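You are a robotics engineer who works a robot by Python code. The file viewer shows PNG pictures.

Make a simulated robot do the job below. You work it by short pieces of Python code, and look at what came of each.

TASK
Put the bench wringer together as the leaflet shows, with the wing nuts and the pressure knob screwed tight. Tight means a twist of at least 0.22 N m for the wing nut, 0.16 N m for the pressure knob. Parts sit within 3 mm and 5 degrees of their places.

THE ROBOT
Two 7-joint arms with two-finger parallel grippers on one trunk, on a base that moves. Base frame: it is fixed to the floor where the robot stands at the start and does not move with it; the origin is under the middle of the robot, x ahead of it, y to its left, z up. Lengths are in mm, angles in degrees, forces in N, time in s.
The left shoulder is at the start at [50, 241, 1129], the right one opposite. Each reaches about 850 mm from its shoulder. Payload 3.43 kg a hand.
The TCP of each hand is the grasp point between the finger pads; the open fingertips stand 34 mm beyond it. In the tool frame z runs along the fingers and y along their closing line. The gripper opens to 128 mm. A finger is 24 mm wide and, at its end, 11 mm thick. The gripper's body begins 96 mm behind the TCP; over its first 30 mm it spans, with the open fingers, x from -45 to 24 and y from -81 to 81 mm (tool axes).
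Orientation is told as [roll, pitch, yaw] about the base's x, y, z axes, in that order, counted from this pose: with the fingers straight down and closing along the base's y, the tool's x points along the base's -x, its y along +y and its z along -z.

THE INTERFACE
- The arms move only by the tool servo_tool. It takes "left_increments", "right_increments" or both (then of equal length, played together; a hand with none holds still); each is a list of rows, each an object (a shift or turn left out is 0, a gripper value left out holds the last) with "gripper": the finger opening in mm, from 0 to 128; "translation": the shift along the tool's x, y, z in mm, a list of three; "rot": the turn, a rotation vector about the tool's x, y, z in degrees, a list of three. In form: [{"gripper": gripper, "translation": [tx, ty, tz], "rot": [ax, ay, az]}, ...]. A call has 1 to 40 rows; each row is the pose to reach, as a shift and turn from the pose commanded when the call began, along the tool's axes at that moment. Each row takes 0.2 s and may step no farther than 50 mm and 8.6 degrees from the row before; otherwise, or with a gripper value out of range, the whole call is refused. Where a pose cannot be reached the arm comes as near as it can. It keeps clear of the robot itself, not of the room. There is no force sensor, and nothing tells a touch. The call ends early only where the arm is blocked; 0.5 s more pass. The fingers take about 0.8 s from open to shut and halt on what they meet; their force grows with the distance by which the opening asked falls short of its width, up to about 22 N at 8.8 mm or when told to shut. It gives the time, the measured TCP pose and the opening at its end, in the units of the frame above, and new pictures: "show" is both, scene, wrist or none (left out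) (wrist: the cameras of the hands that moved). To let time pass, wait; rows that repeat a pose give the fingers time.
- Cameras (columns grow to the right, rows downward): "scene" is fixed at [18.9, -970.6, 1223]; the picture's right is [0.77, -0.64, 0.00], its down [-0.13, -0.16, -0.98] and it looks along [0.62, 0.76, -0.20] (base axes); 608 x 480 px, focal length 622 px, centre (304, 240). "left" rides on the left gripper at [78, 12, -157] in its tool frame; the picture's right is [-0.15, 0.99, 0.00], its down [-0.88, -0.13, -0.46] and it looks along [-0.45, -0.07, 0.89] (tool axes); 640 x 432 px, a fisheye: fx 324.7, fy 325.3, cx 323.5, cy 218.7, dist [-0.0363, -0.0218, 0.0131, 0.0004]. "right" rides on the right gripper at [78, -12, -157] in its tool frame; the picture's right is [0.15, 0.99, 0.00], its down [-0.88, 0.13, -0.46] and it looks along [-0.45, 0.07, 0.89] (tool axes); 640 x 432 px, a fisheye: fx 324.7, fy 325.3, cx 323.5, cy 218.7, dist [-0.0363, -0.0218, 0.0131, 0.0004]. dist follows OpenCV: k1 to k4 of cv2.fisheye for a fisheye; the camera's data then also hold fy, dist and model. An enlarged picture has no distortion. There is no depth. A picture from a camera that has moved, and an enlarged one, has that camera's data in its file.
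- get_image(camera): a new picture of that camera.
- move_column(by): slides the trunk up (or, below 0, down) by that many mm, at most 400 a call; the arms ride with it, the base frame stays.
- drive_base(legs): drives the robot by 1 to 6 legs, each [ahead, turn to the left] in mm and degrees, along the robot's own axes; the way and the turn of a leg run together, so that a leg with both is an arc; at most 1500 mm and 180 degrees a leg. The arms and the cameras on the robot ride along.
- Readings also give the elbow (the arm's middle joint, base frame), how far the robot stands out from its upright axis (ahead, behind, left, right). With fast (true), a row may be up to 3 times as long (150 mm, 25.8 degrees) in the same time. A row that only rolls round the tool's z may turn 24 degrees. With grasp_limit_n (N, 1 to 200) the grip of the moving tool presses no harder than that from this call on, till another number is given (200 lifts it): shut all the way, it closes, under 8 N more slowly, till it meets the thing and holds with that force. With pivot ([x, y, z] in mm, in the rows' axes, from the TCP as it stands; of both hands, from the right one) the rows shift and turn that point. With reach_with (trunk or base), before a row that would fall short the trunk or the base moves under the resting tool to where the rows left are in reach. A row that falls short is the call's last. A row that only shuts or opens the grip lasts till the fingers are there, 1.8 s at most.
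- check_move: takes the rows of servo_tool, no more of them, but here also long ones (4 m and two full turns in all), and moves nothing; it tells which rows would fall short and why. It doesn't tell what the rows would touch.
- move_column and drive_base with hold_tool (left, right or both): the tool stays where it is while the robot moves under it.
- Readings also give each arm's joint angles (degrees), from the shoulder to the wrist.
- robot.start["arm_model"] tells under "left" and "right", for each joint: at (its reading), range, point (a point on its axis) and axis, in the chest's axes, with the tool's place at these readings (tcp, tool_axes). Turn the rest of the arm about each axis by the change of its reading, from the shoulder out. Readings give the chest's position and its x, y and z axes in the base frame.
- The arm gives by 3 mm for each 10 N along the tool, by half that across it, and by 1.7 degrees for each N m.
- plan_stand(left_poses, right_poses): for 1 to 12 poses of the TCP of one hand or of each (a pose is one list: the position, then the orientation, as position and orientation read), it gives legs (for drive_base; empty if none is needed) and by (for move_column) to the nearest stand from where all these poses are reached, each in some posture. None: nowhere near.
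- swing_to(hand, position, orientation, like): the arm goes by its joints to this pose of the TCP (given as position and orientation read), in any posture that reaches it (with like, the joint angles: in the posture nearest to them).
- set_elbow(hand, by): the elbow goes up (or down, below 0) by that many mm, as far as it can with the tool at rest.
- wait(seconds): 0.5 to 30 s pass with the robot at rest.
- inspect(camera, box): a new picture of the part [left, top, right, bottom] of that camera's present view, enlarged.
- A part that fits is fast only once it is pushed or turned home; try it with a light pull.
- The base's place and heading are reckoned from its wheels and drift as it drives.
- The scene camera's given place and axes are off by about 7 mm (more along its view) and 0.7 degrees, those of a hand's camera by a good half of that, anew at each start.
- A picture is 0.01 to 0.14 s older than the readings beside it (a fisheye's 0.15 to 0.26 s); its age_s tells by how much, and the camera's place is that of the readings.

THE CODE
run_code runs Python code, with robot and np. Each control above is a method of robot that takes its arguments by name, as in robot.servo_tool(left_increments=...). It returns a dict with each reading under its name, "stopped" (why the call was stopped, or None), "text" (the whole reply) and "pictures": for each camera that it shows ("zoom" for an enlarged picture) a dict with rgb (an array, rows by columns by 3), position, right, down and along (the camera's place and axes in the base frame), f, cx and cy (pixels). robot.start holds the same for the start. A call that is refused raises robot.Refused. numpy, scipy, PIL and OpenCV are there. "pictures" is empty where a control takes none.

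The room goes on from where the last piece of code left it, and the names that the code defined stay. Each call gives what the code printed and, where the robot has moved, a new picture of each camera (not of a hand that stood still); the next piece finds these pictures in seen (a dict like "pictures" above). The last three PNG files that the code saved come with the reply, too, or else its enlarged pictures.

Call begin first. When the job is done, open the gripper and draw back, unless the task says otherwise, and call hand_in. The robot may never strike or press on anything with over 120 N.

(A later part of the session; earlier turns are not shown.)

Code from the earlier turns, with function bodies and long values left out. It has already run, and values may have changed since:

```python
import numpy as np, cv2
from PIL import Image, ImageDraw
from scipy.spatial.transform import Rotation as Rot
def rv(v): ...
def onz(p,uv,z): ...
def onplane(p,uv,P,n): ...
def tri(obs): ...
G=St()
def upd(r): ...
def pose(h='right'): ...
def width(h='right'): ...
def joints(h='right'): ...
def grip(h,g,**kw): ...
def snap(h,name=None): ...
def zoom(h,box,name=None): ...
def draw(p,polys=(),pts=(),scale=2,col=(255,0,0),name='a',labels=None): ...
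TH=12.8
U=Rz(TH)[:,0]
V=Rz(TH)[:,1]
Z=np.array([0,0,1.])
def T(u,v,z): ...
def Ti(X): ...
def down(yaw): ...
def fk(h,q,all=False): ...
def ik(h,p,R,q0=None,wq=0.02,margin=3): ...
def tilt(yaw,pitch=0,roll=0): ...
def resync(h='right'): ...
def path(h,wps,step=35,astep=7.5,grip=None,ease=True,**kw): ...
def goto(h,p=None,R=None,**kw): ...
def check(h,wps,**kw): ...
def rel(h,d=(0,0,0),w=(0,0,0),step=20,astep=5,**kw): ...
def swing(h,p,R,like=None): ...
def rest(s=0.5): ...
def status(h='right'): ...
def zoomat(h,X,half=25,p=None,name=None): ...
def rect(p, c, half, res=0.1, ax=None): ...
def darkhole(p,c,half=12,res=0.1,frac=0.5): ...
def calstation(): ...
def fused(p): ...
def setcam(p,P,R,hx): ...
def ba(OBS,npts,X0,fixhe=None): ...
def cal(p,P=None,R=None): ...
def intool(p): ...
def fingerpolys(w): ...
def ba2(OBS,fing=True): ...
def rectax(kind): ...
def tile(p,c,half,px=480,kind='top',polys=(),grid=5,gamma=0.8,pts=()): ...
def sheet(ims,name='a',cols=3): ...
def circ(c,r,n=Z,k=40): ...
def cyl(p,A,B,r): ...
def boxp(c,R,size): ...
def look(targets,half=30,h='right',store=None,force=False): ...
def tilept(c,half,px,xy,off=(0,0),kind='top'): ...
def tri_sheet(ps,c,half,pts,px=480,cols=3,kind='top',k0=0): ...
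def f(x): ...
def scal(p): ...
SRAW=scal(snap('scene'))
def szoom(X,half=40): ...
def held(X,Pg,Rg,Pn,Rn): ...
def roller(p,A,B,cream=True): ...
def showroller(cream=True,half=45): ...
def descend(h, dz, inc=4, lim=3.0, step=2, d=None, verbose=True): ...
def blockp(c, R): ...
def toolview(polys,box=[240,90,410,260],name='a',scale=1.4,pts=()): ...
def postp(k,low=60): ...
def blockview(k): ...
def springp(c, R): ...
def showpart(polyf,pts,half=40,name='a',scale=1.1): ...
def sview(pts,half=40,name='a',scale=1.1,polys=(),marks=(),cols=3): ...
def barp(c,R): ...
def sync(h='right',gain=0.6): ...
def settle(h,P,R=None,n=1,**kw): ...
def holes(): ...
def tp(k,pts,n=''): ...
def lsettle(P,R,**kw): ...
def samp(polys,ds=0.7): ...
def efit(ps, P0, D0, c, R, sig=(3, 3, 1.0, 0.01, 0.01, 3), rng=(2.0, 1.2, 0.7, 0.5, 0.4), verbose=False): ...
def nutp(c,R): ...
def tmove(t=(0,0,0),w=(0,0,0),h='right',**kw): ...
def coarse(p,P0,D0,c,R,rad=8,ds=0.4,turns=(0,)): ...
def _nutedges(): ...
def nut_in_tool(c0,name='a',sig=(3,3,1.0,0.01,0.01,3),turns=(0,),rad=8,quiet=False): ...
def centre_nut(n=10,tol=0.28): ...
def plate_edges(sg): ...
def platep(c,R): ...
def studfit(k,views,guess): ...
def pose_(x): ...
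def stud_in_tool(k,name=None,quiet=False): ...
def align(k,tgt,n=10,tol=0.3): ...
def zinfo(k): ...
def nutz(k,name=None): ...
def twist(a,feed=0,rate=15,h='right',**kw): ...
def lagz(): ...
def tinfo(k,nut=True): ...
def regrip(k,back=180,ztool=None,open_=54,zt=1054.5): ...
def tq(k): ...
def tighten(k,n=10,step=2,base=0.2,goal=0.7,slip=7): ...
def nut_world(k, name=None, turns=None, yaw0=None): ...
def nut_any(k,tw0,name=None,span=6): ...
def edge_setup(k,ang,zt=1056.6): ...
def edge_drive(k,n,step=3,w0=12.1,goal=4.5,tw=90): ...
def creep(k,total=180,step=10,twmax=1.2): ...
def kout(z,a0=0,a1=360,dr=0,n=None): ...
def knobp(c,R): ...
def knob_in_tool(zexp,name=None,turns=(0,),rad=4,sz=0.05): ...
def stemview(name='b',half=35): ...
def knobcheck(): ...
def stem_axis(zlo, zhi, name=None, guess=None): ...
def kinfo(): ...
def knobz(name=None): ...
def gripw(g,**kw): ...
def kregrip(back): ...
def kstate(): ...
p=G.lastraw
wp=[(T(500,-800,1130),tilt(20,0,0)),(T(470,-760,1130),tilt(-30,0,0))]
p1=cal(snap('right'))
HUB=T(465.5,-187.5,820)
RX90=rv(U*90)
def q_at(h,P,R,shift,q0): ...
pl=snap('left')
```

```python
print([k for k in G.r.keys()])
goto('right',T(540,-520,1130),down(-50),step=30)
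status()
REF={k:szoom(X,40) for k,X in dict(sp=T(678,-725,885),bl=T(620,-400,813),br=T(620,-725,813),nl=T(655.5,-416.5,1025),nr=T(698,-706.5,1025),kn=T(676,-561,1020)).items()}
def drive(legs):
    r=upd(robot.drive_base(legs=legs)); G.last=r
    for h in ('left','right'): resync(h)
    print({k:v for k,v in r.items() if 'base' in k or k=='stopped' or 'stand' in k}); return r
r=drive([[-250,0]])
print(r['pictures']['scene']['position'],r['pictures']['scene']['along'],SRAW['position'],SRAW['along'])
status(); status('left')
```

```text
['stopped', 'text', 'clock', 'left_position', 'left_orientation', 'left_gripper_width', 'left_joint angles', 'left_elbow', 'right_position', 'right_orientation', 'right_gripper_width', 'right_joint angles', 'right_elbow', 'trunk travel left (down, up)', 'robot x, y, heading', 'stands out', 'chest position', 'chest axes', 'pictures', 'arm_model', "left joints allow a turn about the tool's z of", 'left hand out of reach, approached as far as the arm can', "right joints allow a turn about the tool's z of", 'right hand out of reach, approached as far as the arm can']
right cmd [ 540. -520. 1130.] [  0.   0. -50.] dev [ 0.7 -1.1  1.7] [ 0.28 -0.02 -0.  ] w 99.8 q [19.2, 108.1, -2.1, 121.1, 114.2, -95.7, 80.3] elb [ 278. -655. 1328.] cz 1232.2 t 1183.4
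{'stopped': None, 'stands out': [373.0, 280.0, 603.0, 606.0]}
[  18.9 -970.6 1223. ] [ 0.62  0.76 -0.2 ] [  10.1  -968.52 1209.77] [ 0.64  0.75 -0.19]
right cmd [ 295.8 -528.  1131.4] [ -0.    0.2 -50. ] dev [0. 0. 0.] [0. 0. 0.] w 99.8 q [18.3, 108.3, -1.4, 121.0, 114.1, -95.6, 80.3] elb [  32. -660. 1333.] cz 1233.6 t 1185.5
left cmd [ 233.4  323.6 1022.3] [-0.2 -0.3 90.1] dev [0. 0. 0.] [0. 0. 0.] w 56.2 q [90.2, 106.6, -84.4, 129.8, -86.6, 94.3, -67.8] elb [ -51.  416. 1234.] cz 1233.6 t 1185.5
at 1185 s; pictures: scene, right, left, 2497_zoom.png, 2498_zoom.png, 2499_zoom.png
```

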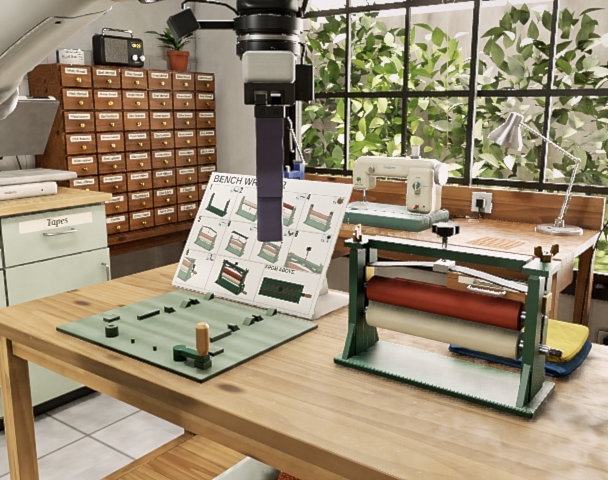

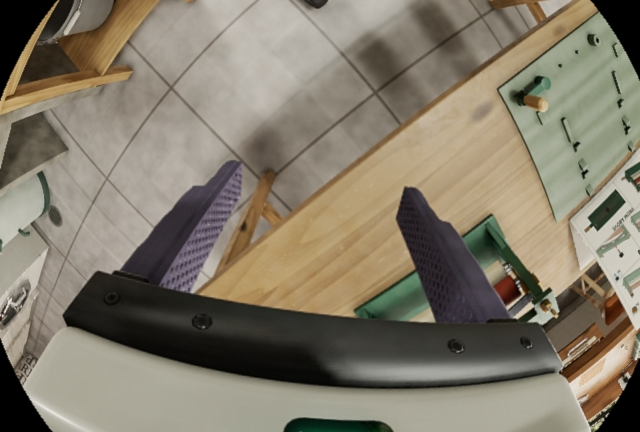

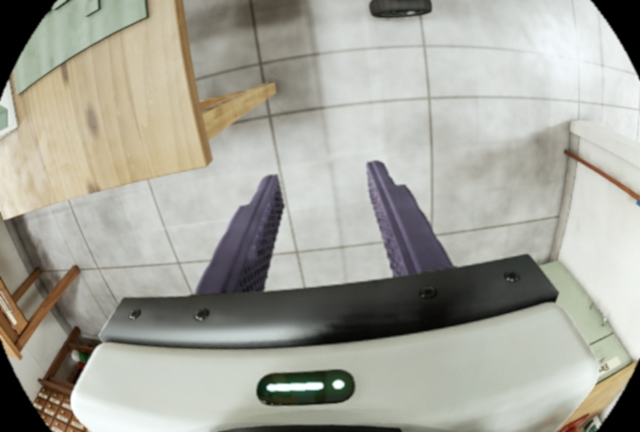

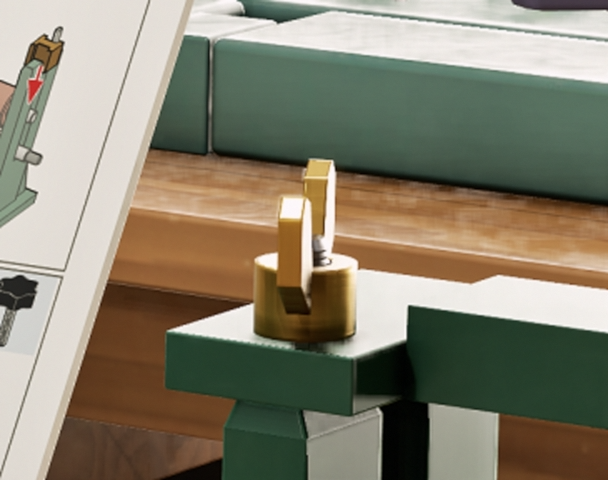

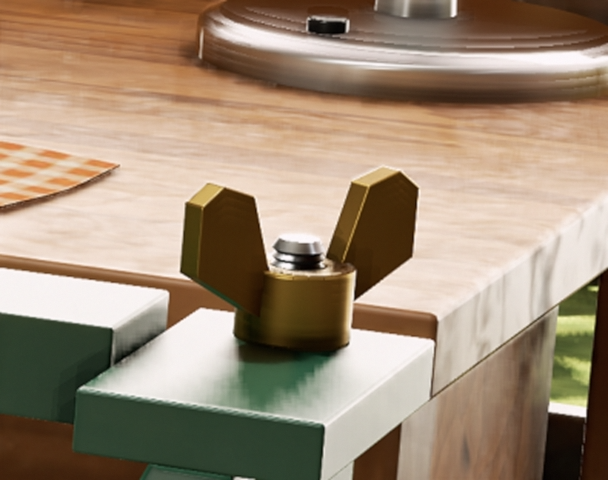

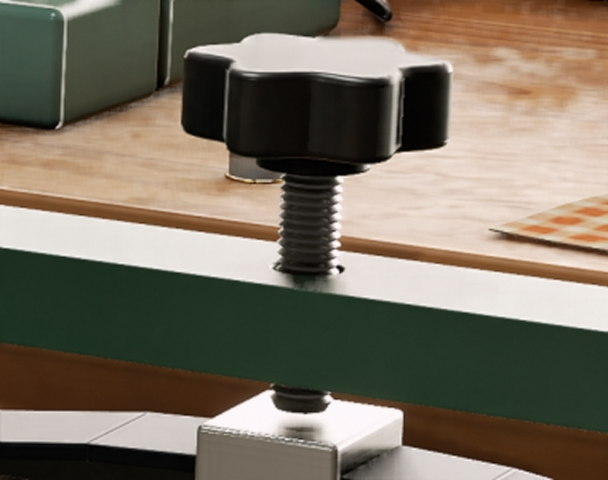

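```python
p=cal(snap('right'))
print('leg',Ti(onz(p,(270,172),0)).round(0),'stool',Ti(onz(p,(130,72),0)).round(0),'wheel',Ti(onz(p,(315,5),60)).round(0), G.r['robot x, y, heading'])
RG=tilt(-90,-15)
wp=[(T(430,-330,1050),tilt(-75,-5)),(T(465.5,-170,950),RG)]
print(check('right',wp+[(T(465.5,-183,850),RG)]))
```

```text
leg [ 424. -933.    0.] stool [ -371. -1078.     0.] wheel [  35. -341.   60.] [11.4, -129.9, 13.9]
right hand would fall short: row 6, 7, 8, 9, 10, 11 (row 6: joint 1, 2 at its end (1 is at the shoulder); short by 4.0 mm and 0.0 degrees; another posture of the arm reaches the last pose; with reach_with the robot looks for a place from which the rows are in reach)
at 1185 s; pictures: scene
```

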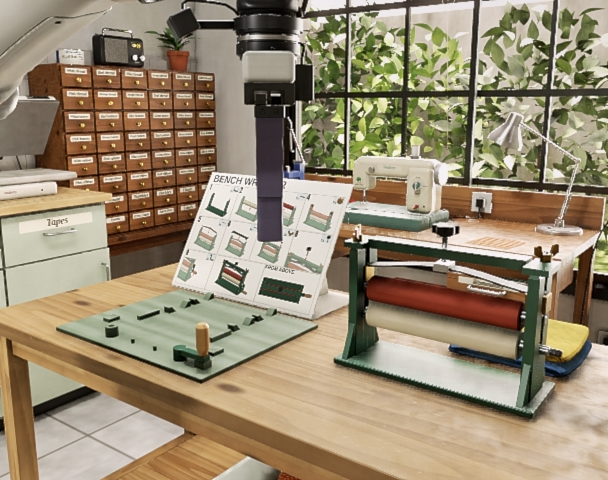

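```python
r=upd(robot.set_elbow(hand='right',by=-150)); status()
print(check('right',wp+[(T(465.5,-183,850),RG)]))
```

```text
right cmd [ 295.8 -528.  1131.4] [ -0.    0.2 -50. ] dev [0.1 0.5 2.2] [-0.06  0.08  0.  ] w 99.8 q [-21.4, 92.1, 48.9, 120.6, 106.7, -112.4, 86.6] elb [  65. -678. 1252.] cz 1231.8 t 1187.8
right hand would fall short: row 6, 7, 8, 9, 10, 11 (row 6: joint 1, 2 at its end (1 is at the shoulder); short by 4.0 mm and 0.0 degrees; another posture of the arm reaches the last pose; with reach_with the robot looks for a place from which the rows are in reach)
at 1188 s; pictures: scene
```

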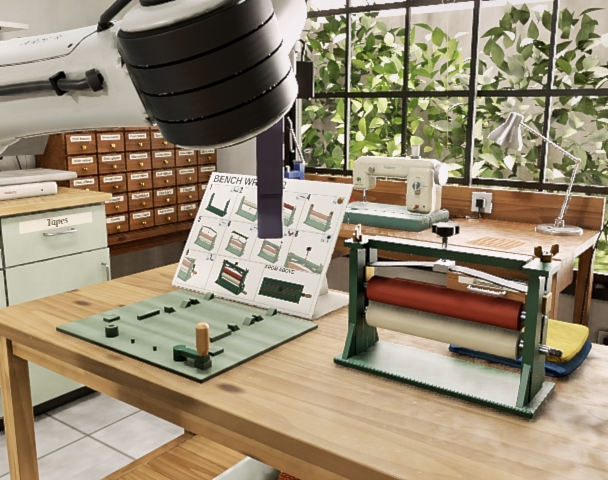

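```python
P=T(340,-470,1080); R=down(-60)
q,e=ik('right',P,R,[85,70,-75,115,90,-105,120]); print(q.round(0),e)
q0=joints()
for s in np.linspace(0,1,7):
    p_,R_,pts=fk('right',q0+(q-q0)*s,True); print(Ti(p_).round(0),Ti(R_[:,2]).round(2),Ti(pts[3]).round(0))
swing('right',P,R,q); status()
print(check('right',wp+[(T(465.5,-183,850),RG)]))
```

```text
[  88.   78.  -71.  121.   99. -105.  106.] 0.0024867137008740938
[ 296. -528. 1135.] [-0.  0. -1.] [  63. -676. 1252.]
[ 297. -528. 1121.] [-0.    0.03 -1.  ] [  59. -677. 1239.]
[ 302. -521. 1106.] [-0.    0.07 -1.  ] [  63. -677. 1226.]
[ 311. -507. 1094.] [-0.01  0.09 -1.  ] [  75. -675. 1217.]
[ 321. -492. 1085.] [-0.01  0.09 -1.  ] [  91. -672. 1214.]
[ 331. -478. 1081.] [-0.01  0.06 -1.  ] [ 110. -669. 1220.]
[ 340. -470. 1080.] [-0. -0. -1.] [ 125. -664. 1235.]
right cmd [ 340. -470. 1080.] [  0.   0. -60.] dev [ 0.3 -0.7  2.9] [ 0.45  0.03 -0.2 ] w 99.8 q [-66.9, 102.9, 87.5, 119.2, 104.8, -104.5, 105.5] elb [ 122. -664. 1236.] cz 1202.5 t 1192.6
right hand would fall short: row 5, 6, 7, 8, 9 (row 5: joint 1, 2 at its end (1 is at the shoulder); short by 46.0 mm and 4.0 degrees; another posture of the arm reaches the last pose; with reach_with the robot looks for a place from which the rows are in reach)
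at 1193 s; pictures: scene, right
```

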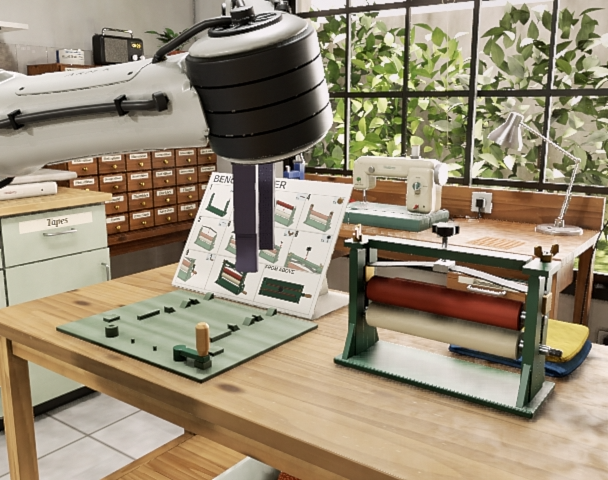

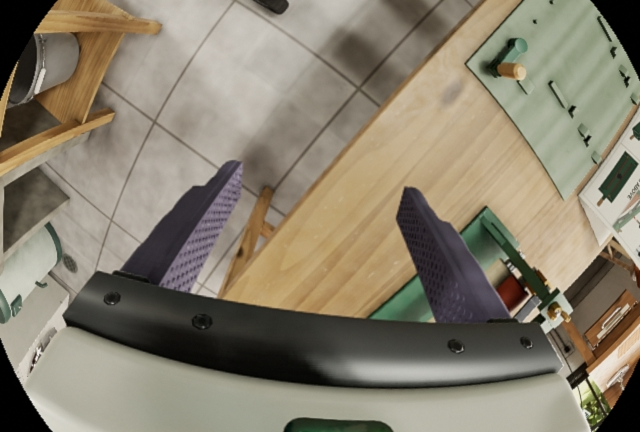

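```python
P=T(400,-260,1040); R=tilt(-80,-5)
q,e=ik('right',P,R,[80,25,-70,100,80,-105,150]); print(q.round(0),e)
q0=joints()
for s in np.linspace(0,1,9):
    p_,R_,pts=fk('right',q0+(q-q0)*s,True); print(Ti(p_).round(0),Ti(R_[:,2]).round(2),Ti(pts[3]).round(0))
print(G.r['trunk travel left (down, up)'])
```

```text
[  85.   33.  -70.  108.   89. -112.  155.] 0.0020137282219457675
[ 340. -470. 1082.] [ 0.    0.01 -1.  ] [ 123. -663. 1237.]
[ 325. -524. 1075.] [ 0.    0.02 -1.  ] [  76. -674. 1224.]
[ 311. -548. 1051.] [-0.01  0.11 -0.99] [  48. -677. 1187.]
[ 311. -534. 1018.] [-0.02  0.24 -0.97] [  47. -671. 1138.]
[ 329. -488.  992.] [-0.05  0.35 -0.94] [  78. -654. 1093.]
[ 354. -420.  985.] [-0.1   0.4  -0.91] [ 134. -629. 1068.]
[ 374. -348.  996.] [-0.14  0.34 -0.93] [ 202. -595. 1074.]
[ 387. -290. 1016.] [-0.12  0.17 -0.98] [ 265. -556. 1115.]
[ 400. -260. 1040.] [ 0.02 -0.09 -1.  ] [ 308. -513. 1185.]
[-402.0, -1.0]
at 1193 s; pictures: none, as the robot has not moved
```

```python
swing('right',P,R,q); status()
print(check('right',[wp[1],(T(465.5,-183,850),RG)]))
```

```text
right cmd [ 400. -260. 1040.] [  0.  -5. -80.] dev [ 0.7 -0.8 -0.8] [ 0.3   0.05 -0.1 ] w 99.8 q [84.3, 32.7, -69.7, 108.1, 88.7, -112.3, 155.4] elb [ 310. -515. 1182.] cz 1202.1 t 1198.2
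every row is in reach
at 1198 s; pictures: scene, right
```

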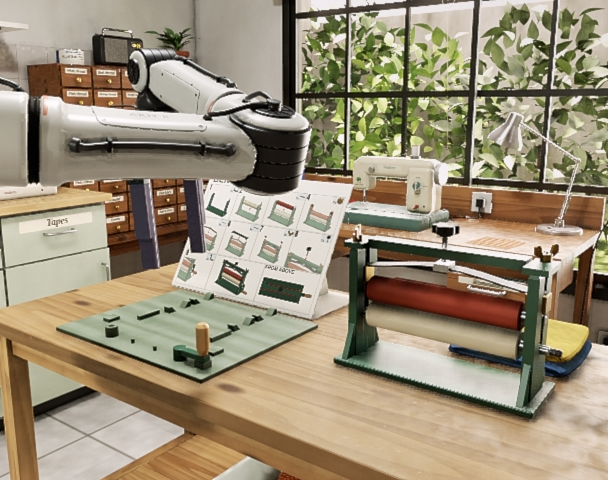

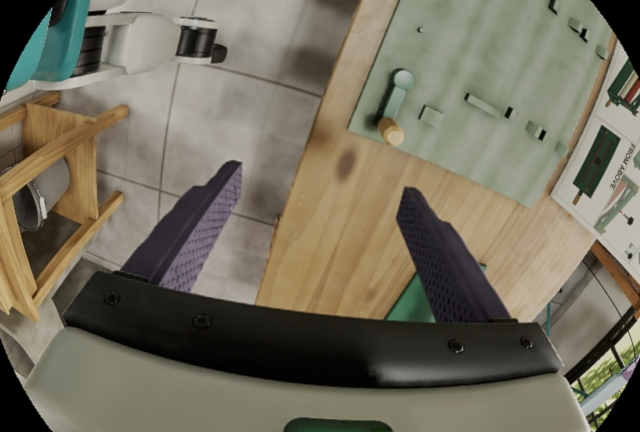

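```python
VC={}
CT={'c':T(465.5,-212,835)}
look(CT,half=55,store=VC,force=True)
for P,R in [(T(420,-215,980),tilt(-85,-10)),(T(500,-200,960),RG),(T(465.5,-165,930),RG)]:
    goto('right',P,R,step=25,grip=50); look(CT,half=55,store=VC,force=True)
status()
def crankp(c,R):
    # c: centre of socket face; R: z from socket face to back, x toward handle
    out=[circ(c,12,R[:,2]),circ(c+22*R[:,2],12,R[:,2])]
    out+=boxp(c+R@[36.5,0,17],R,(53,16,10))
    out+=[circ(c+R@[55,0,76],7,R[:,2]),circ(c+R@[55,0,70],11,R[:,2]),circ(c+R@[55,0,34],11,R[:,2])]
    return out
RC0=np.c_[-V,U,Z]
ims=[tile(p,T(465.5,-212,831),50,px=600,grid=5,polys=crankp(T(465.5,-187.5,809),RC0)) for p in VC['c']]
sheet(ims,'a',2)
```

```text
right cmd [ 465.5 -165.   930. ] [  0. -15. -90.] dev [ 0.9  1.3 -0.5] [ 0.   0.  -0.2] w 49.7 q [86.3, 6.8, -93.7, 75.3, 82.3, -99.1, 160.0] elb [ 344. -376. 1182.] cz 1206.6 t 1204.7
at 1205 s; pictures: scene, right, a.png
```

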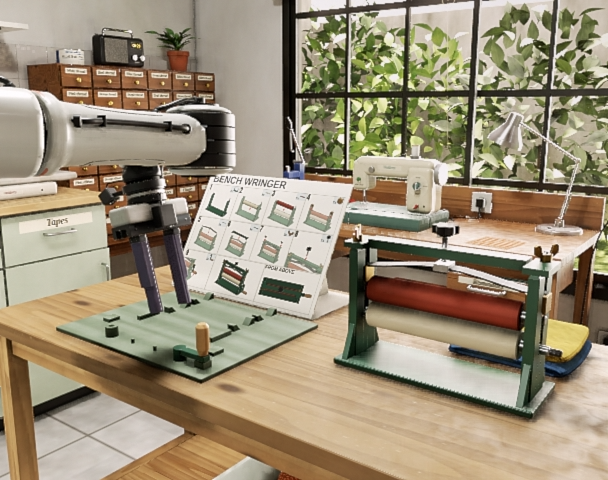

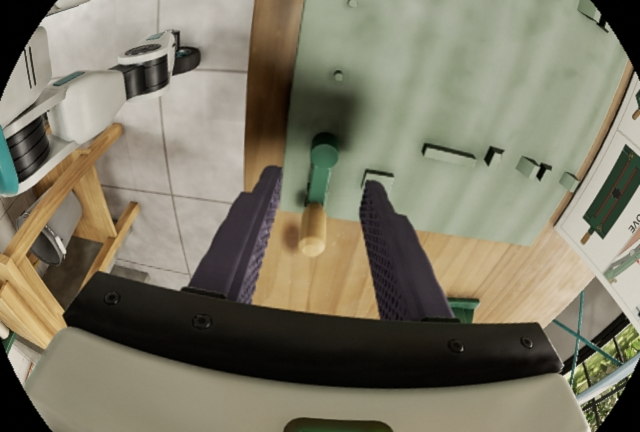

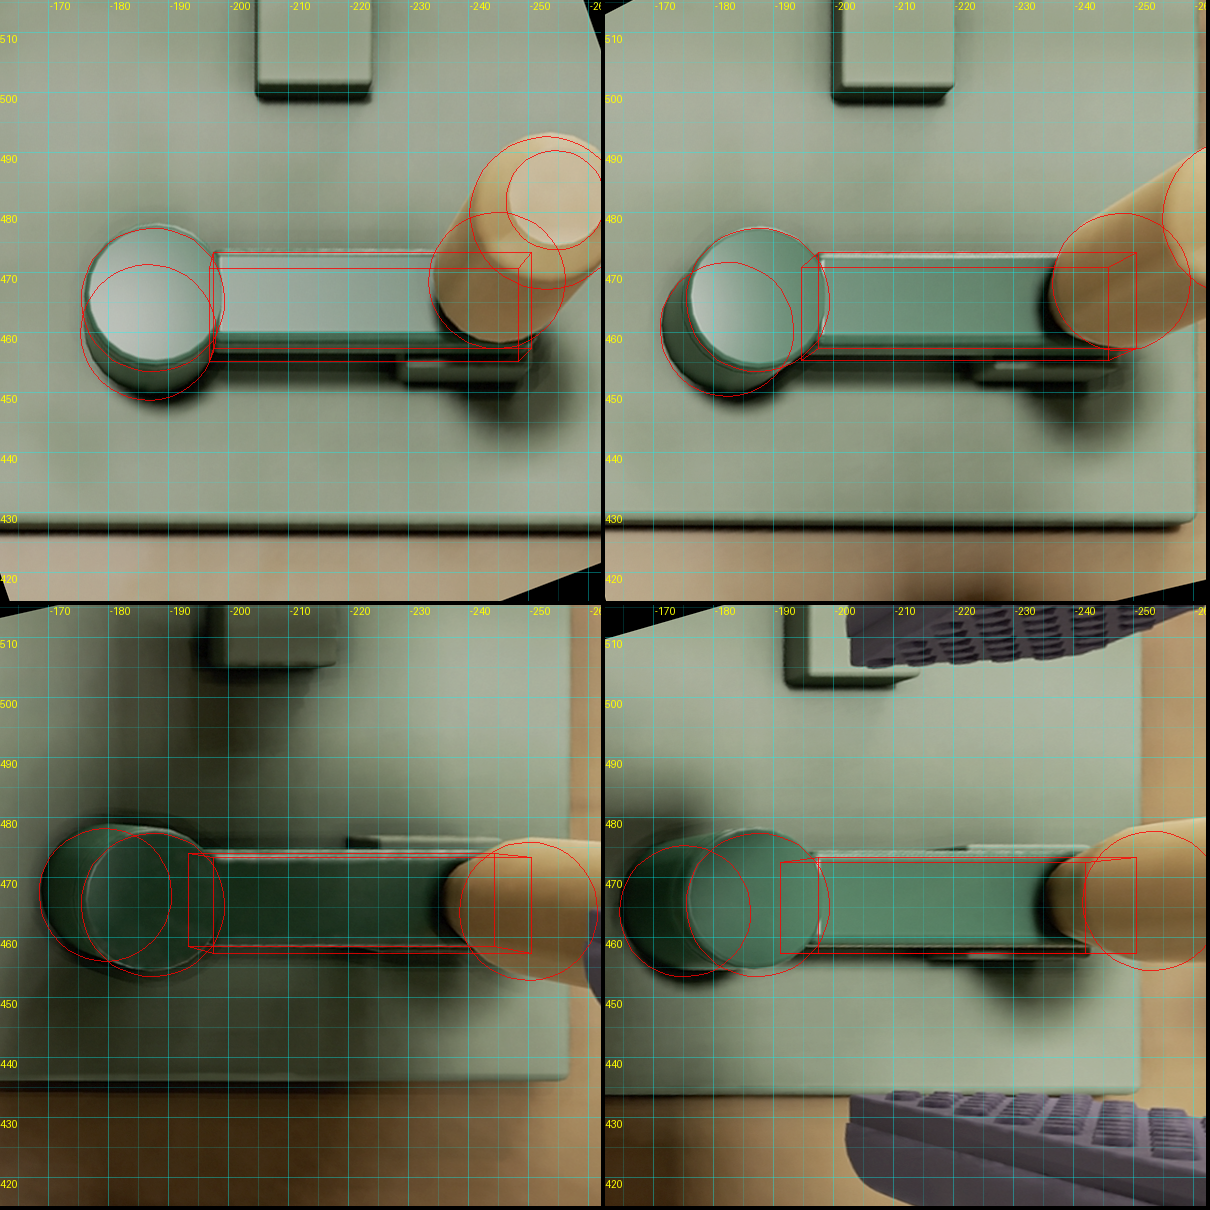

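```python
HB=T(466.1,-187.5,809)
PG=T(466.1,-181.1,847.0)
goto('right',PG-RG[:,2]*45,RG,step=20,grip=44)
print(settle('right',PG-RG[:,2]*22,RG,step=10))
def crank_edges(view=None):
    out=[circ(np.array([0,0,22.]),11.7)]
    for s_ in(1,-1): out.append([[13,s_*8,22],[42,s_*8,22]])
    t=np.radians(np.linspace(100,260,20)); out.append(np.c_[11.8*np.cos(t),11.8*np.sin(t),0*t])
    return samp(out,0.7)
CE=crank_edges()
o=look({'h':HB+Z*15-V*8},half=32,force=True)['h']
c,R,x,e=efit(o,*CE,HB,RC0,sig=(2,2,0.01,0.01,0.01,2))
print('hub',Ti(c).round(2),x.round(2),e, 'tcp',Ti(fused(G.lastraw)[0]).round(2))
draw(o,crankp(c,R),scale=1.2,name='a'); status()
```

```text
(array([-0.9,  1.6, -0.4]), array([-0.13, -0.09, -0.2 ]))
hub [ 466.67 -188.01  809.  ] [ 0.51  0.57  0.    0.    0.   -0.27] 0.06581469134132396 tcp [ 466.51 -176.28  869.44]
right cmd [ 466.1 -175.4  868.3] [  0. -15. -90.] dev [ 1.6 -1.1  0.7] [ 0.   -0.1   0.33] w 43.9 q [80.3, 7.8, -96.5, 73.8, 77.2, -93.9, 158.6] elb [ 340. -384. 1151.] cz 1206.6 t 1208.7
at 1209 s; pictures: scene, right, a.png
```

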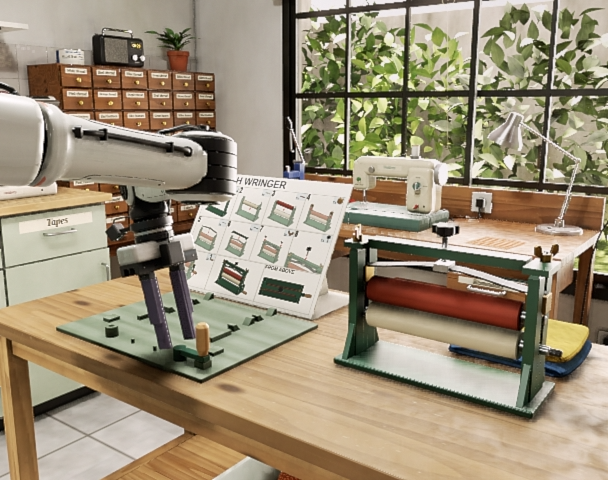

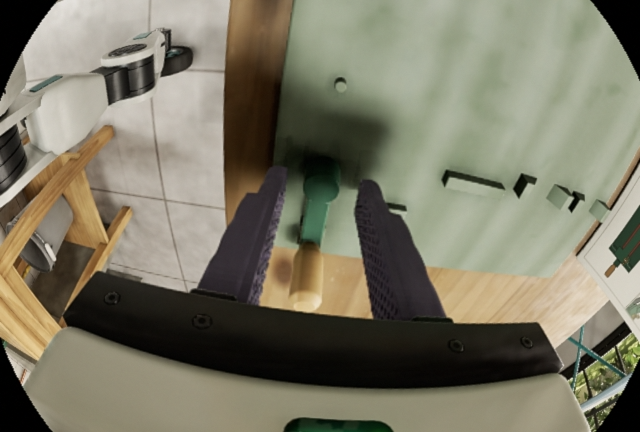

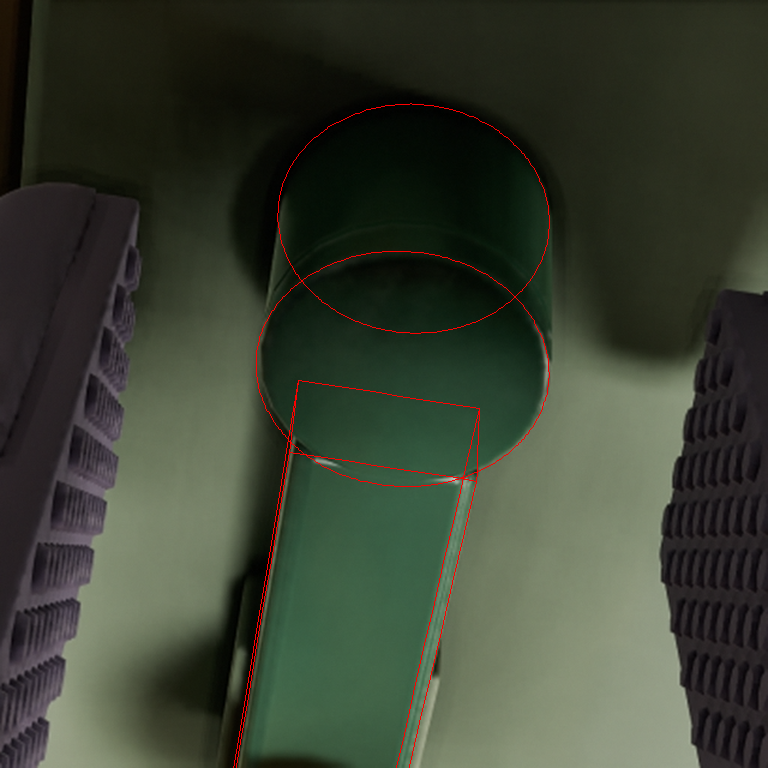

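```python
HB=c.copy()
descend('right',22,inc=5.5,lim=2.5,step=3,d=RG[:,2])
o=look({'h':HB+Z*15-V*8},half=32,force=True)['h']
P,R=fused(G.lastraw); print('tcp',Ti(P).round(2))
c2,R2,x,e=efit(o,*CE,HB,RC0,sig=(2,2,0.01,0.01,0.01,2)); print(Ti(c2), 'in tool',(R.T@(c2-P)).round(2))
draw(o,crankp(c2,R2),scale=1.0,name='a')
sview([HB+Z*20-V*15],half=55,name='b',scale=1.3,polys=crankp(T(466.1,-187.5,809),RC0))
```

```text
l0 0.9 [(787.8, -0.9), (782.3, -1.7), (776.8, -1.7), (771.3, 0.9)]
tcp [ 465.48 -182.73  849.23]
[ 466.54 -188.74  809.  ] in tool [ 4.61  0.99 40.42]
at 1213 s; pictures: scene, right, a.png, b.png
```

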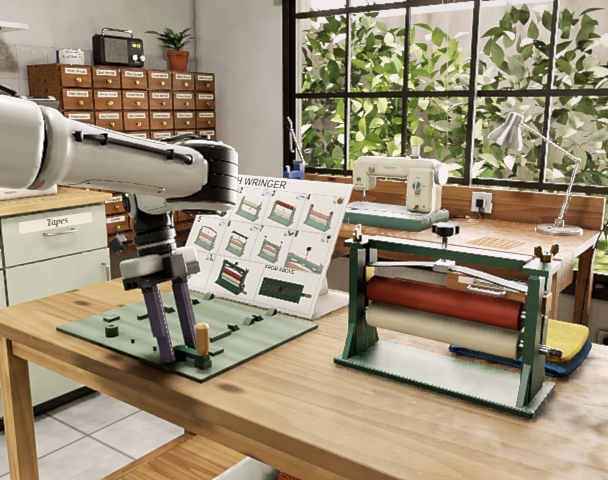

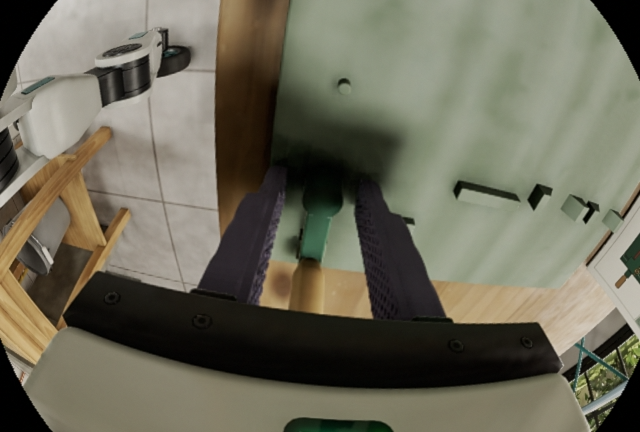

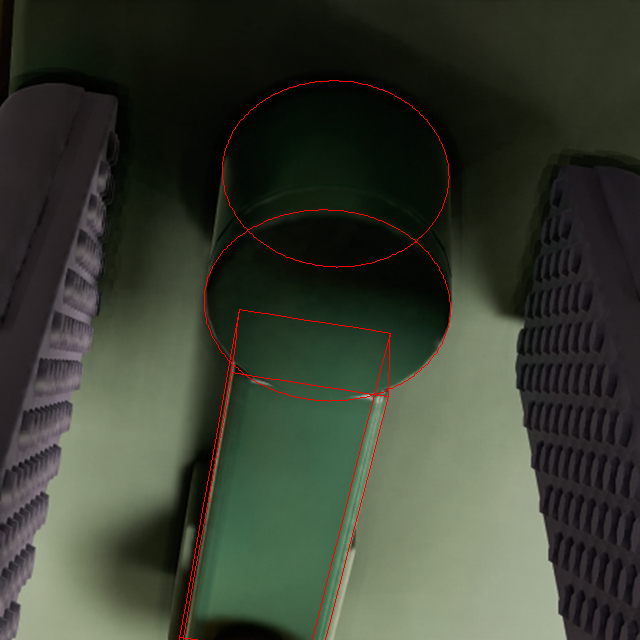

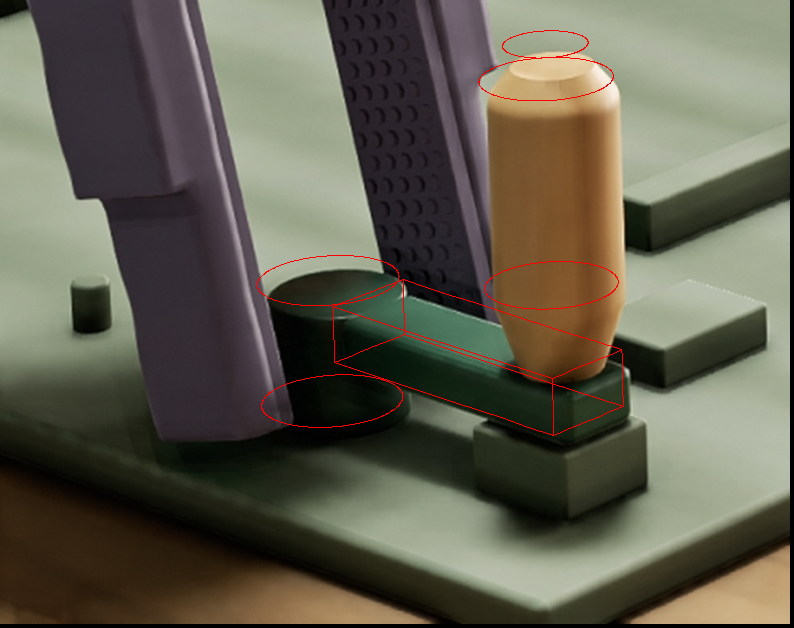

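```python
grip('right',28); grip('right',0); rest(0.5); print('w',width())
RCT0=RG.T@RC0   # crank axes in the tool
def crank_in_tool(c0,R0c,name='a',sig=(2,2,1.0,0.01,3,2)):
    z=intool(zoom('right',[262,150,382,270]))
    c,R,x,e=efit(z,*CE,np.array(c0,float),R0c,sig)
    print('crank in tool',c.round(2),'turn',np.degrees(Rot.from_matrix(R@RCT0.T).as_rotvec()).round(2),'e',round(e,3))
    if name: draw(z,crankp(c,R),scale=1.0,name=name)
    return c,R,z
ct,Rt,z0=crank_in_tool([4.6,0.4,40.4],RCT0,'a',sig=(2,2,0.01,0.01,0.01,2))
rel('right',Z*12,step=4); rel('right',Z*40,step=12); rest(0.5); print('w',width())
ct1,Rt1,z1=crank_in_tool(ct,Rt,'b')
status()
```

```text
w 23.5
crank in tool [ 4.62  0.27 40.39] turn [ 0.01 -0.    0.02] e 0.087
w 23.5
crank in tool [ 4.3   0.44 41.4 ] turn [0.01 0.84 0.05] e 0.04
right cmd [ 466.1 -181.1  899. ] [  0. -15. -90.] dev [ 0.1 -3.3  0.3] [ 0.   -0.1   0.33] w 23.5 q [82.4, 9.8, -93.7, 77.1, 78.3, -97.4, 158.8] elb [ 342. -394. 1163.] cz 1206.6 t 1217.5
at 1218 s; pictures: scene, right, a.png, b.png
```

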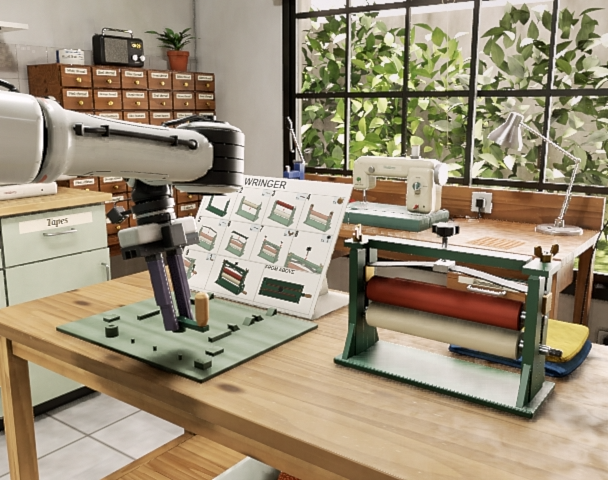

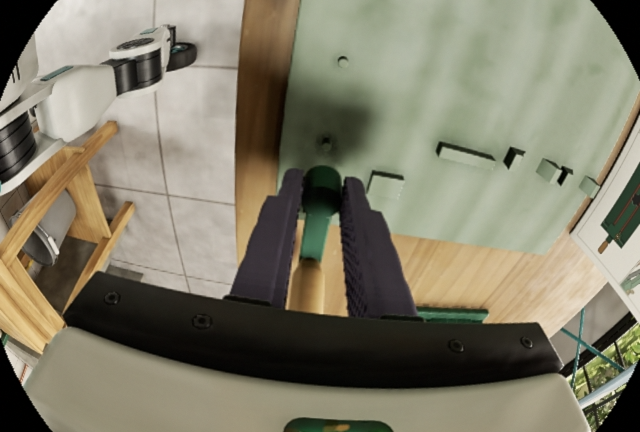

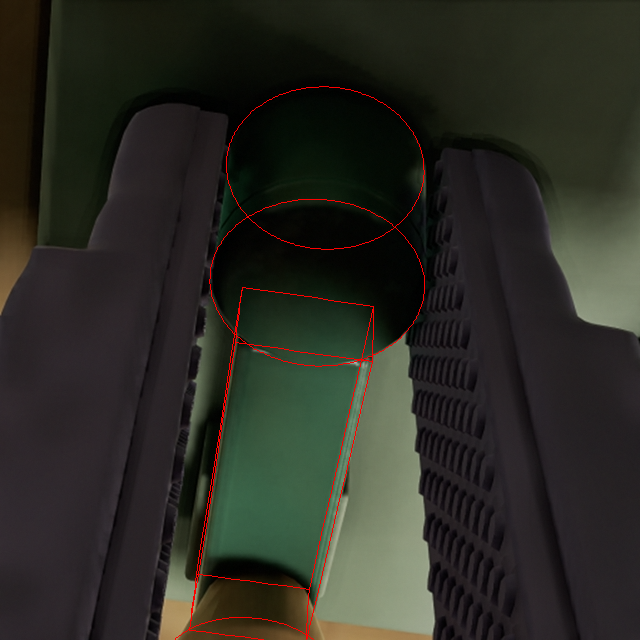

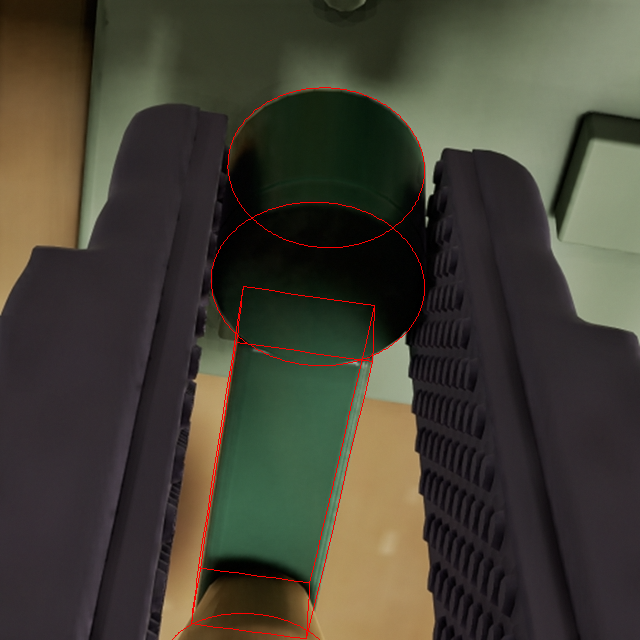

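```python
RF=RX90@RG
wp=[(T(450,-215,1000),RG),(T(410,-290,1040),rv(U*45)@RG),(T(380,-330,1060),RF)]
print(check('right',wp))
RL=tilt(-90,-50)
PL_=T(380,-170,1120)
print(check('left',[(T(300,200,1120),down(10)),(T(370,0,1140),tilt(-70,-25)),(PL_,RL)]))
```

```text
every row is in reach
left hand would fall short: row 12, 13, 14, 15 (row 12: joint 6, 7 at its end (1 is at the shoulder); short by 5.0 mm and 2.0 degrees; the last pose is in reach with the trunk moved by -100.0 mm; with reach_with the robot looks for a place from which the rows are in reach)
at 1218 s; pictures: scene
```

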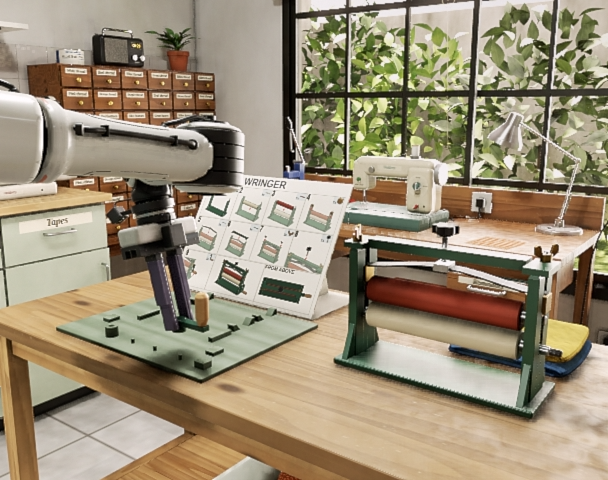

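```python
path('right',wp,step=25,astep=5); status()
RL=tilt(90,80); PL_=T(380,-190,1020)
wl=[(T(300,200,1040),tilt(90,20)),(T(370,0,1040),tilt(90,60)),(PL_,RL)]
t=check('left',wl); print(t)
if 'every row' in t:
    path('left',wl,step=30,astep=6); status('left')
    P,R=pose('right'); HS=P+R@ct1
    pl=snap('left'); z=zoomat('left',HS-Z*10,35,pl)
    Image.fromarray((255*(z['rgb']/255.)**0.65).astype(np.uint8)).resize((960,960),Image.BICUBIC).save('a.png')
```

```text
right cmd [ 380. -330. 1060.] [ -0.  75. -90.] dev [ 0.7 -1.9  0.3] [0.2  0.13 0.18] w 23.5 q [52.0, 79.5, -62.7, 104.2, 158.6, -63.9, 88.1] elb [ 101. -666. 1165.] cz 1204.2 t 1222.8
every row is in reach
left cmd [ 380. -190. 1020.] [ 0. 80. 90.] dev [ 1.3 -1.8 -0.6] [-0.1   0.03  0.  ] w 56.2 q [50.9, 38.2, -69.2, 107.6, -55.6, 31.6, -65.9] elb [ 223.  296. 1049.] cz 1204.0 t 1227.7
at 1228 s; pictures: scene, right, left, a.png
```

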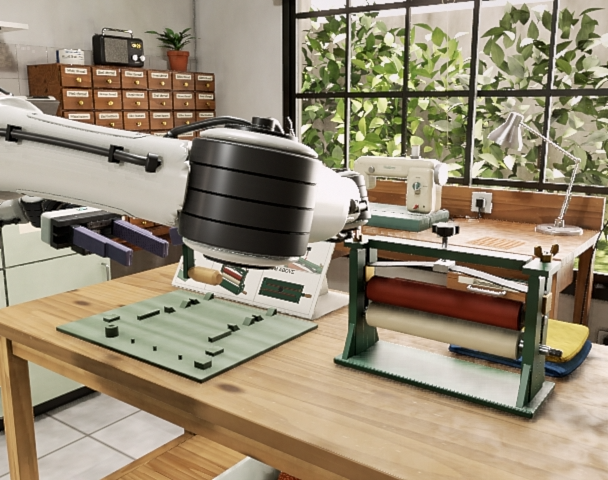

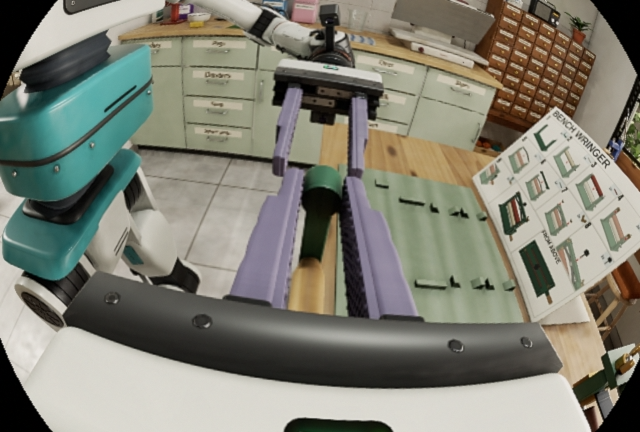

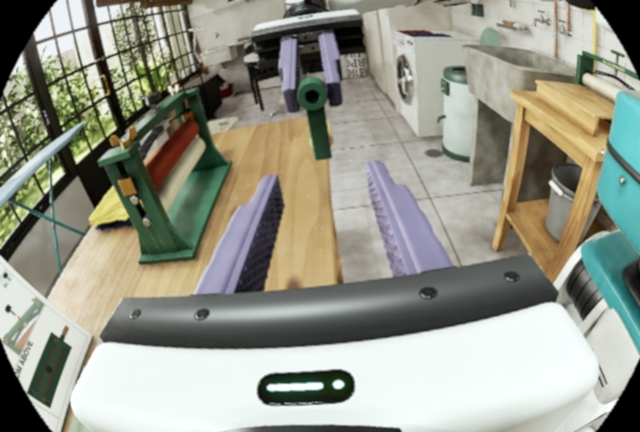

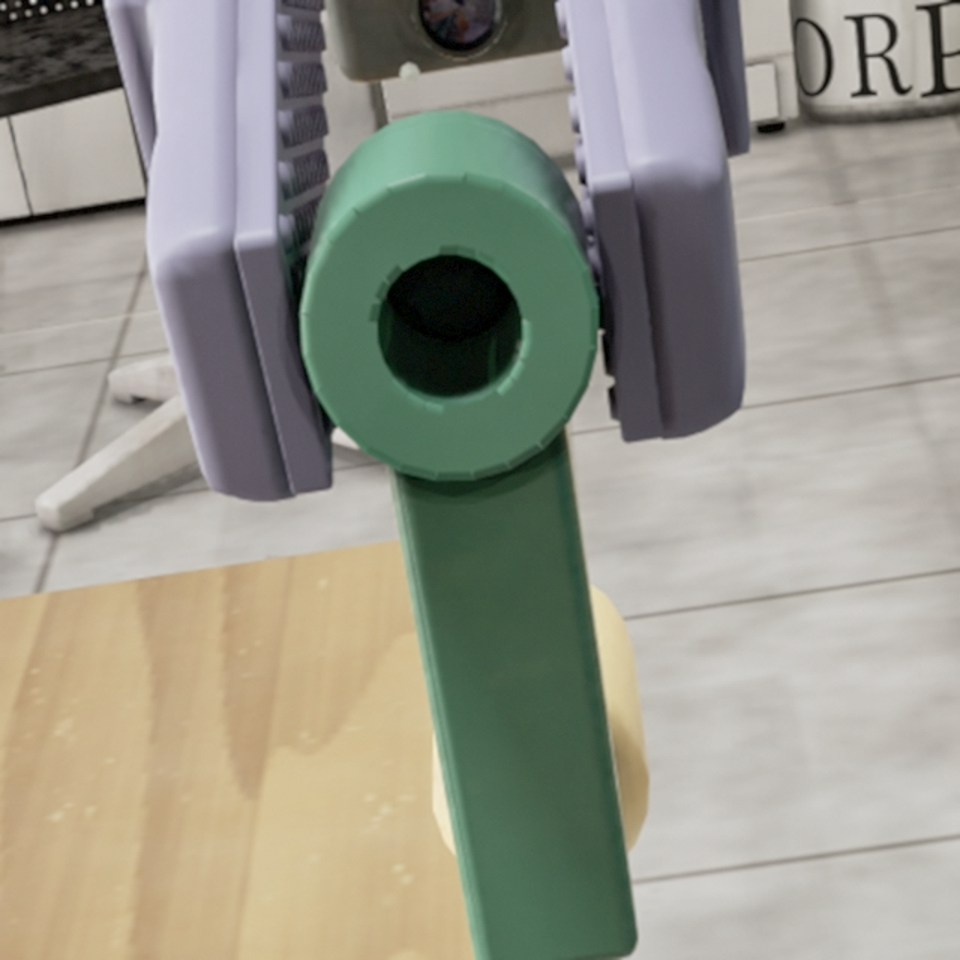

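```python
print('far foot',Ti(onz(pl,(497,249),0)).round(0))
for uv in [(512,93),(537,82),(582,55),(600,135),(612,120)]:
    print(uv,'v=-1090',Ti(onplane(pl,uv,T(0,-1090,0),V)).round(0),'v=-640',Ti(onplane(pl,uv,T(0,-640,0),V)).round(0))
pr=cal(snap('right'))
ps=scal(snap('scene'))
print('leaflet top right',[x.round(0) for x in (lambda X,e:(Ti(X),e))(*tri([(pr,(640,165)),(ps,(352,177))]))])
print('leaflet top left',[x.round(0) for x in (lambda X,e:(Ti(X),e))(*tri([(pr,(555,107)),(ps,(214,172))]))])
print(G.r['stands out'],G.r['robot x, y, heading'])
```

```text
far foot [ -391. -1110.     0.]
(512, 93) v=-1090 [ -322. -1090.   811.] v=-640 [ -22. -640.  946.]
(537, 82) v=-1090 [ -447. -1090.   861.] v=-640 [ -93. -640.  974.]
(582, 55) v=-1090 [ -713. -1090.  1004.] v=-640 [-244. -640. 1055.]
(600, 135) v=-1090 [ -928. -1090.   628.] v=-640 [-365. -640.  842.]
(612, 120) v=-1090 [-1013. -1090.   711.] v=-640 [-414. -640.  889.]
leaflet top right [array([3535., 1421.,  788.]), array([8., 8.])]
leaflet top left [array([ 901.,  153., 1071.]), array([4., 4.])]
[468.0, 280.0, 485.0, 604.0] [8.2, -127.8, 14.1]
at 1228 s; pictures: none, as the robot has not moved
```

```python
wl=[(T(370,0,1060),tilt(90,60)),(T(310,120,1130),tilt(80,25))]
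wr=[(T(300,-450,1160),RF)]
tl=check('left',wl); tr=check('right',wr); print(tl,'|',tr)
assert 'every row' in tl and 'every row' in tr
path('left',wl,step=30,astep=6); path('right',wr,step=25); status(); status('left'); print(G.r['stands out'])
```

```text
every row is in reach | every row is in reach
right cmd [ 300. -450. 1160.] [  0.  75. -90.] dev [ 1.1 -3.5 -1.2] [0.   0.18 0.08] w 23.5 q [-7.1, 62.4, 36.1, 102.7, 144.3, -100.5, 119.3] elb [  40. -651. 1072.] cz 1209.1 t 1235.2
left cmd [ 310.  120. 1130.] [ 0. 25. 80.] dev [ 0.4 -1.2  0.7] [-0.17  0.21  0.12] w 56.2 q [86.1, 71.2, -58.1, 118.0, -57.1, 98.6, -45.9] elb [ 134.  405. 1213.] cz 1209.1 t 1235.2
[417.0, 280.0, 598.0, 606.0]
at 1235 s; pictures: scene, right, left
```

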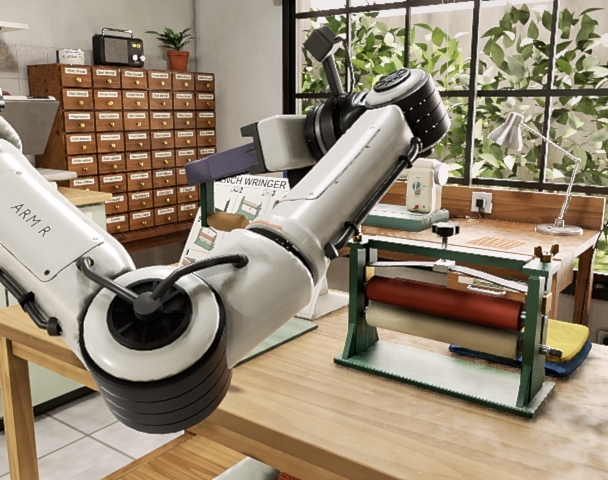

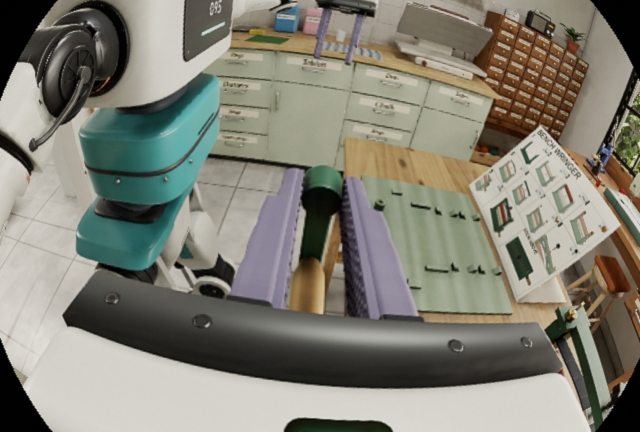

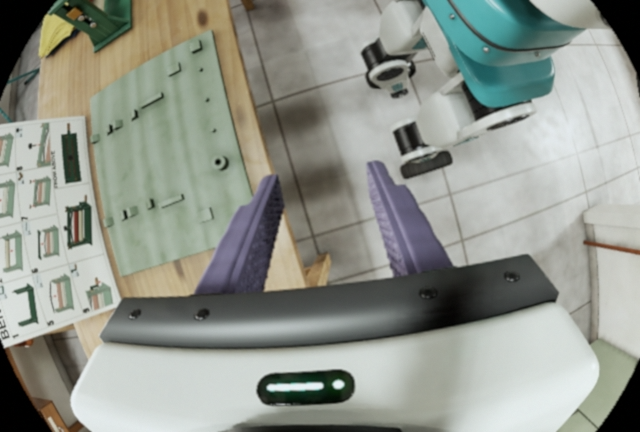

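```python
r=drive([[0,-76.3]]); print(G.r['robot x, y, heading'])
if not r['stopped']:
    r=drive([[447,0]]); print(G.r['robot x, y, heading'])
if not r['stopped']:
    r=drive([[0,75]]); print(G.r['robot x, y, heading'])
b=G.r['robot x, y, heading']; print(Ti(np.array([b[0],b[1],0])),b[2]-TH); status(); status('left')
```

```text
{'stopped': None, 'stands out': [416.0, 280.0, 598.0, 606.0]}
[8.6, -127.6, -59.7]
{'stopped': None, 'stands out': [417.0, 280.0, 598.0, 606.0]}
[231.7, -512.4, -60.3]
{'stopped': None, 'stands out': [417.0, 280.0, 598.0, 606.0]}
[229.0, -513.8, 11.6]
[ 109.48 -551.77    0.  ] -1.200000000000001
right cmd [ 417.8 -891.1 1158.1] [ -0.6  75.1 -92.9] dev [0. 0. 0.] [0. 0. 0.] w 23.5 q [-7.0, 62.4, 35.9, 102.6, 144.3, -100.6, 119.1] elb [  147. -1077.  1074.] cz 1208.8 t 1245.6
left cmd [ 451.3 -319.1 1130. ] [-0.2 25.1 77.4] dev [0. 0. 0.] [0. 0. 0.] w 56.2 q [86.0, 71.3, -58.0, 118.1, -57.3, 98.6, -46.1] elb [ 286.  -25. 1210.] cz 1208.8 t 1245.6
at 1246 s; pictures: scene, right, left
```

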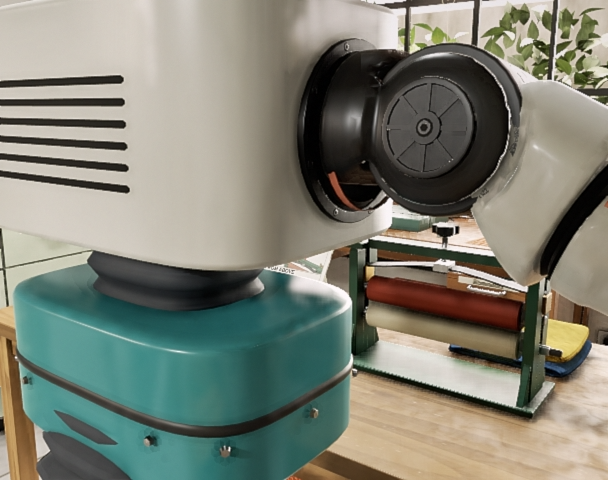

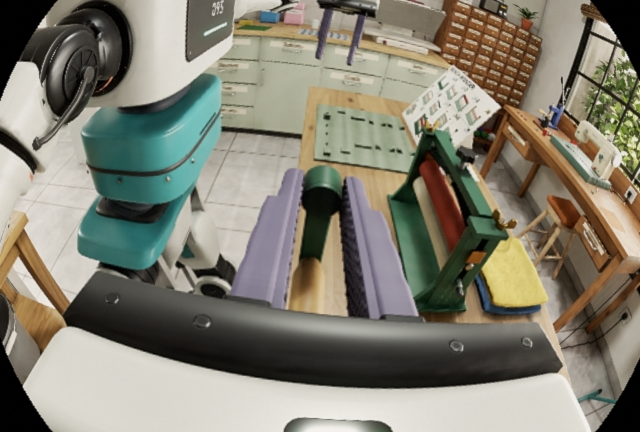

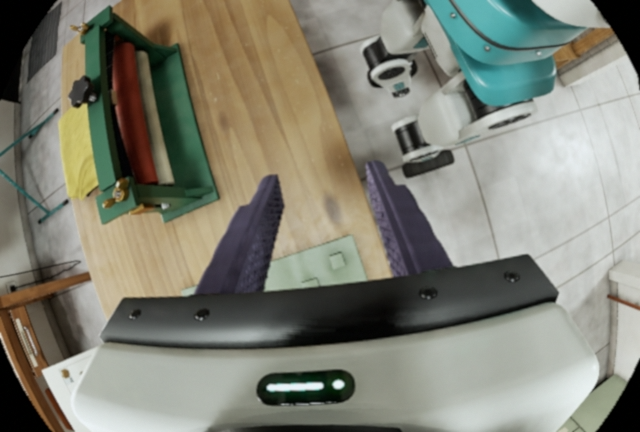

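```python
pr=cal(snap('right')); pl=snap('left')
sheet([tile(pr,T(560,-480,805),(330,300),px=880,grid=20),tile(pl,T(560,-480,805),(330,300),px=880,grid=20)],'a')
```

```text
at 1246 s; pictures: a.png
```

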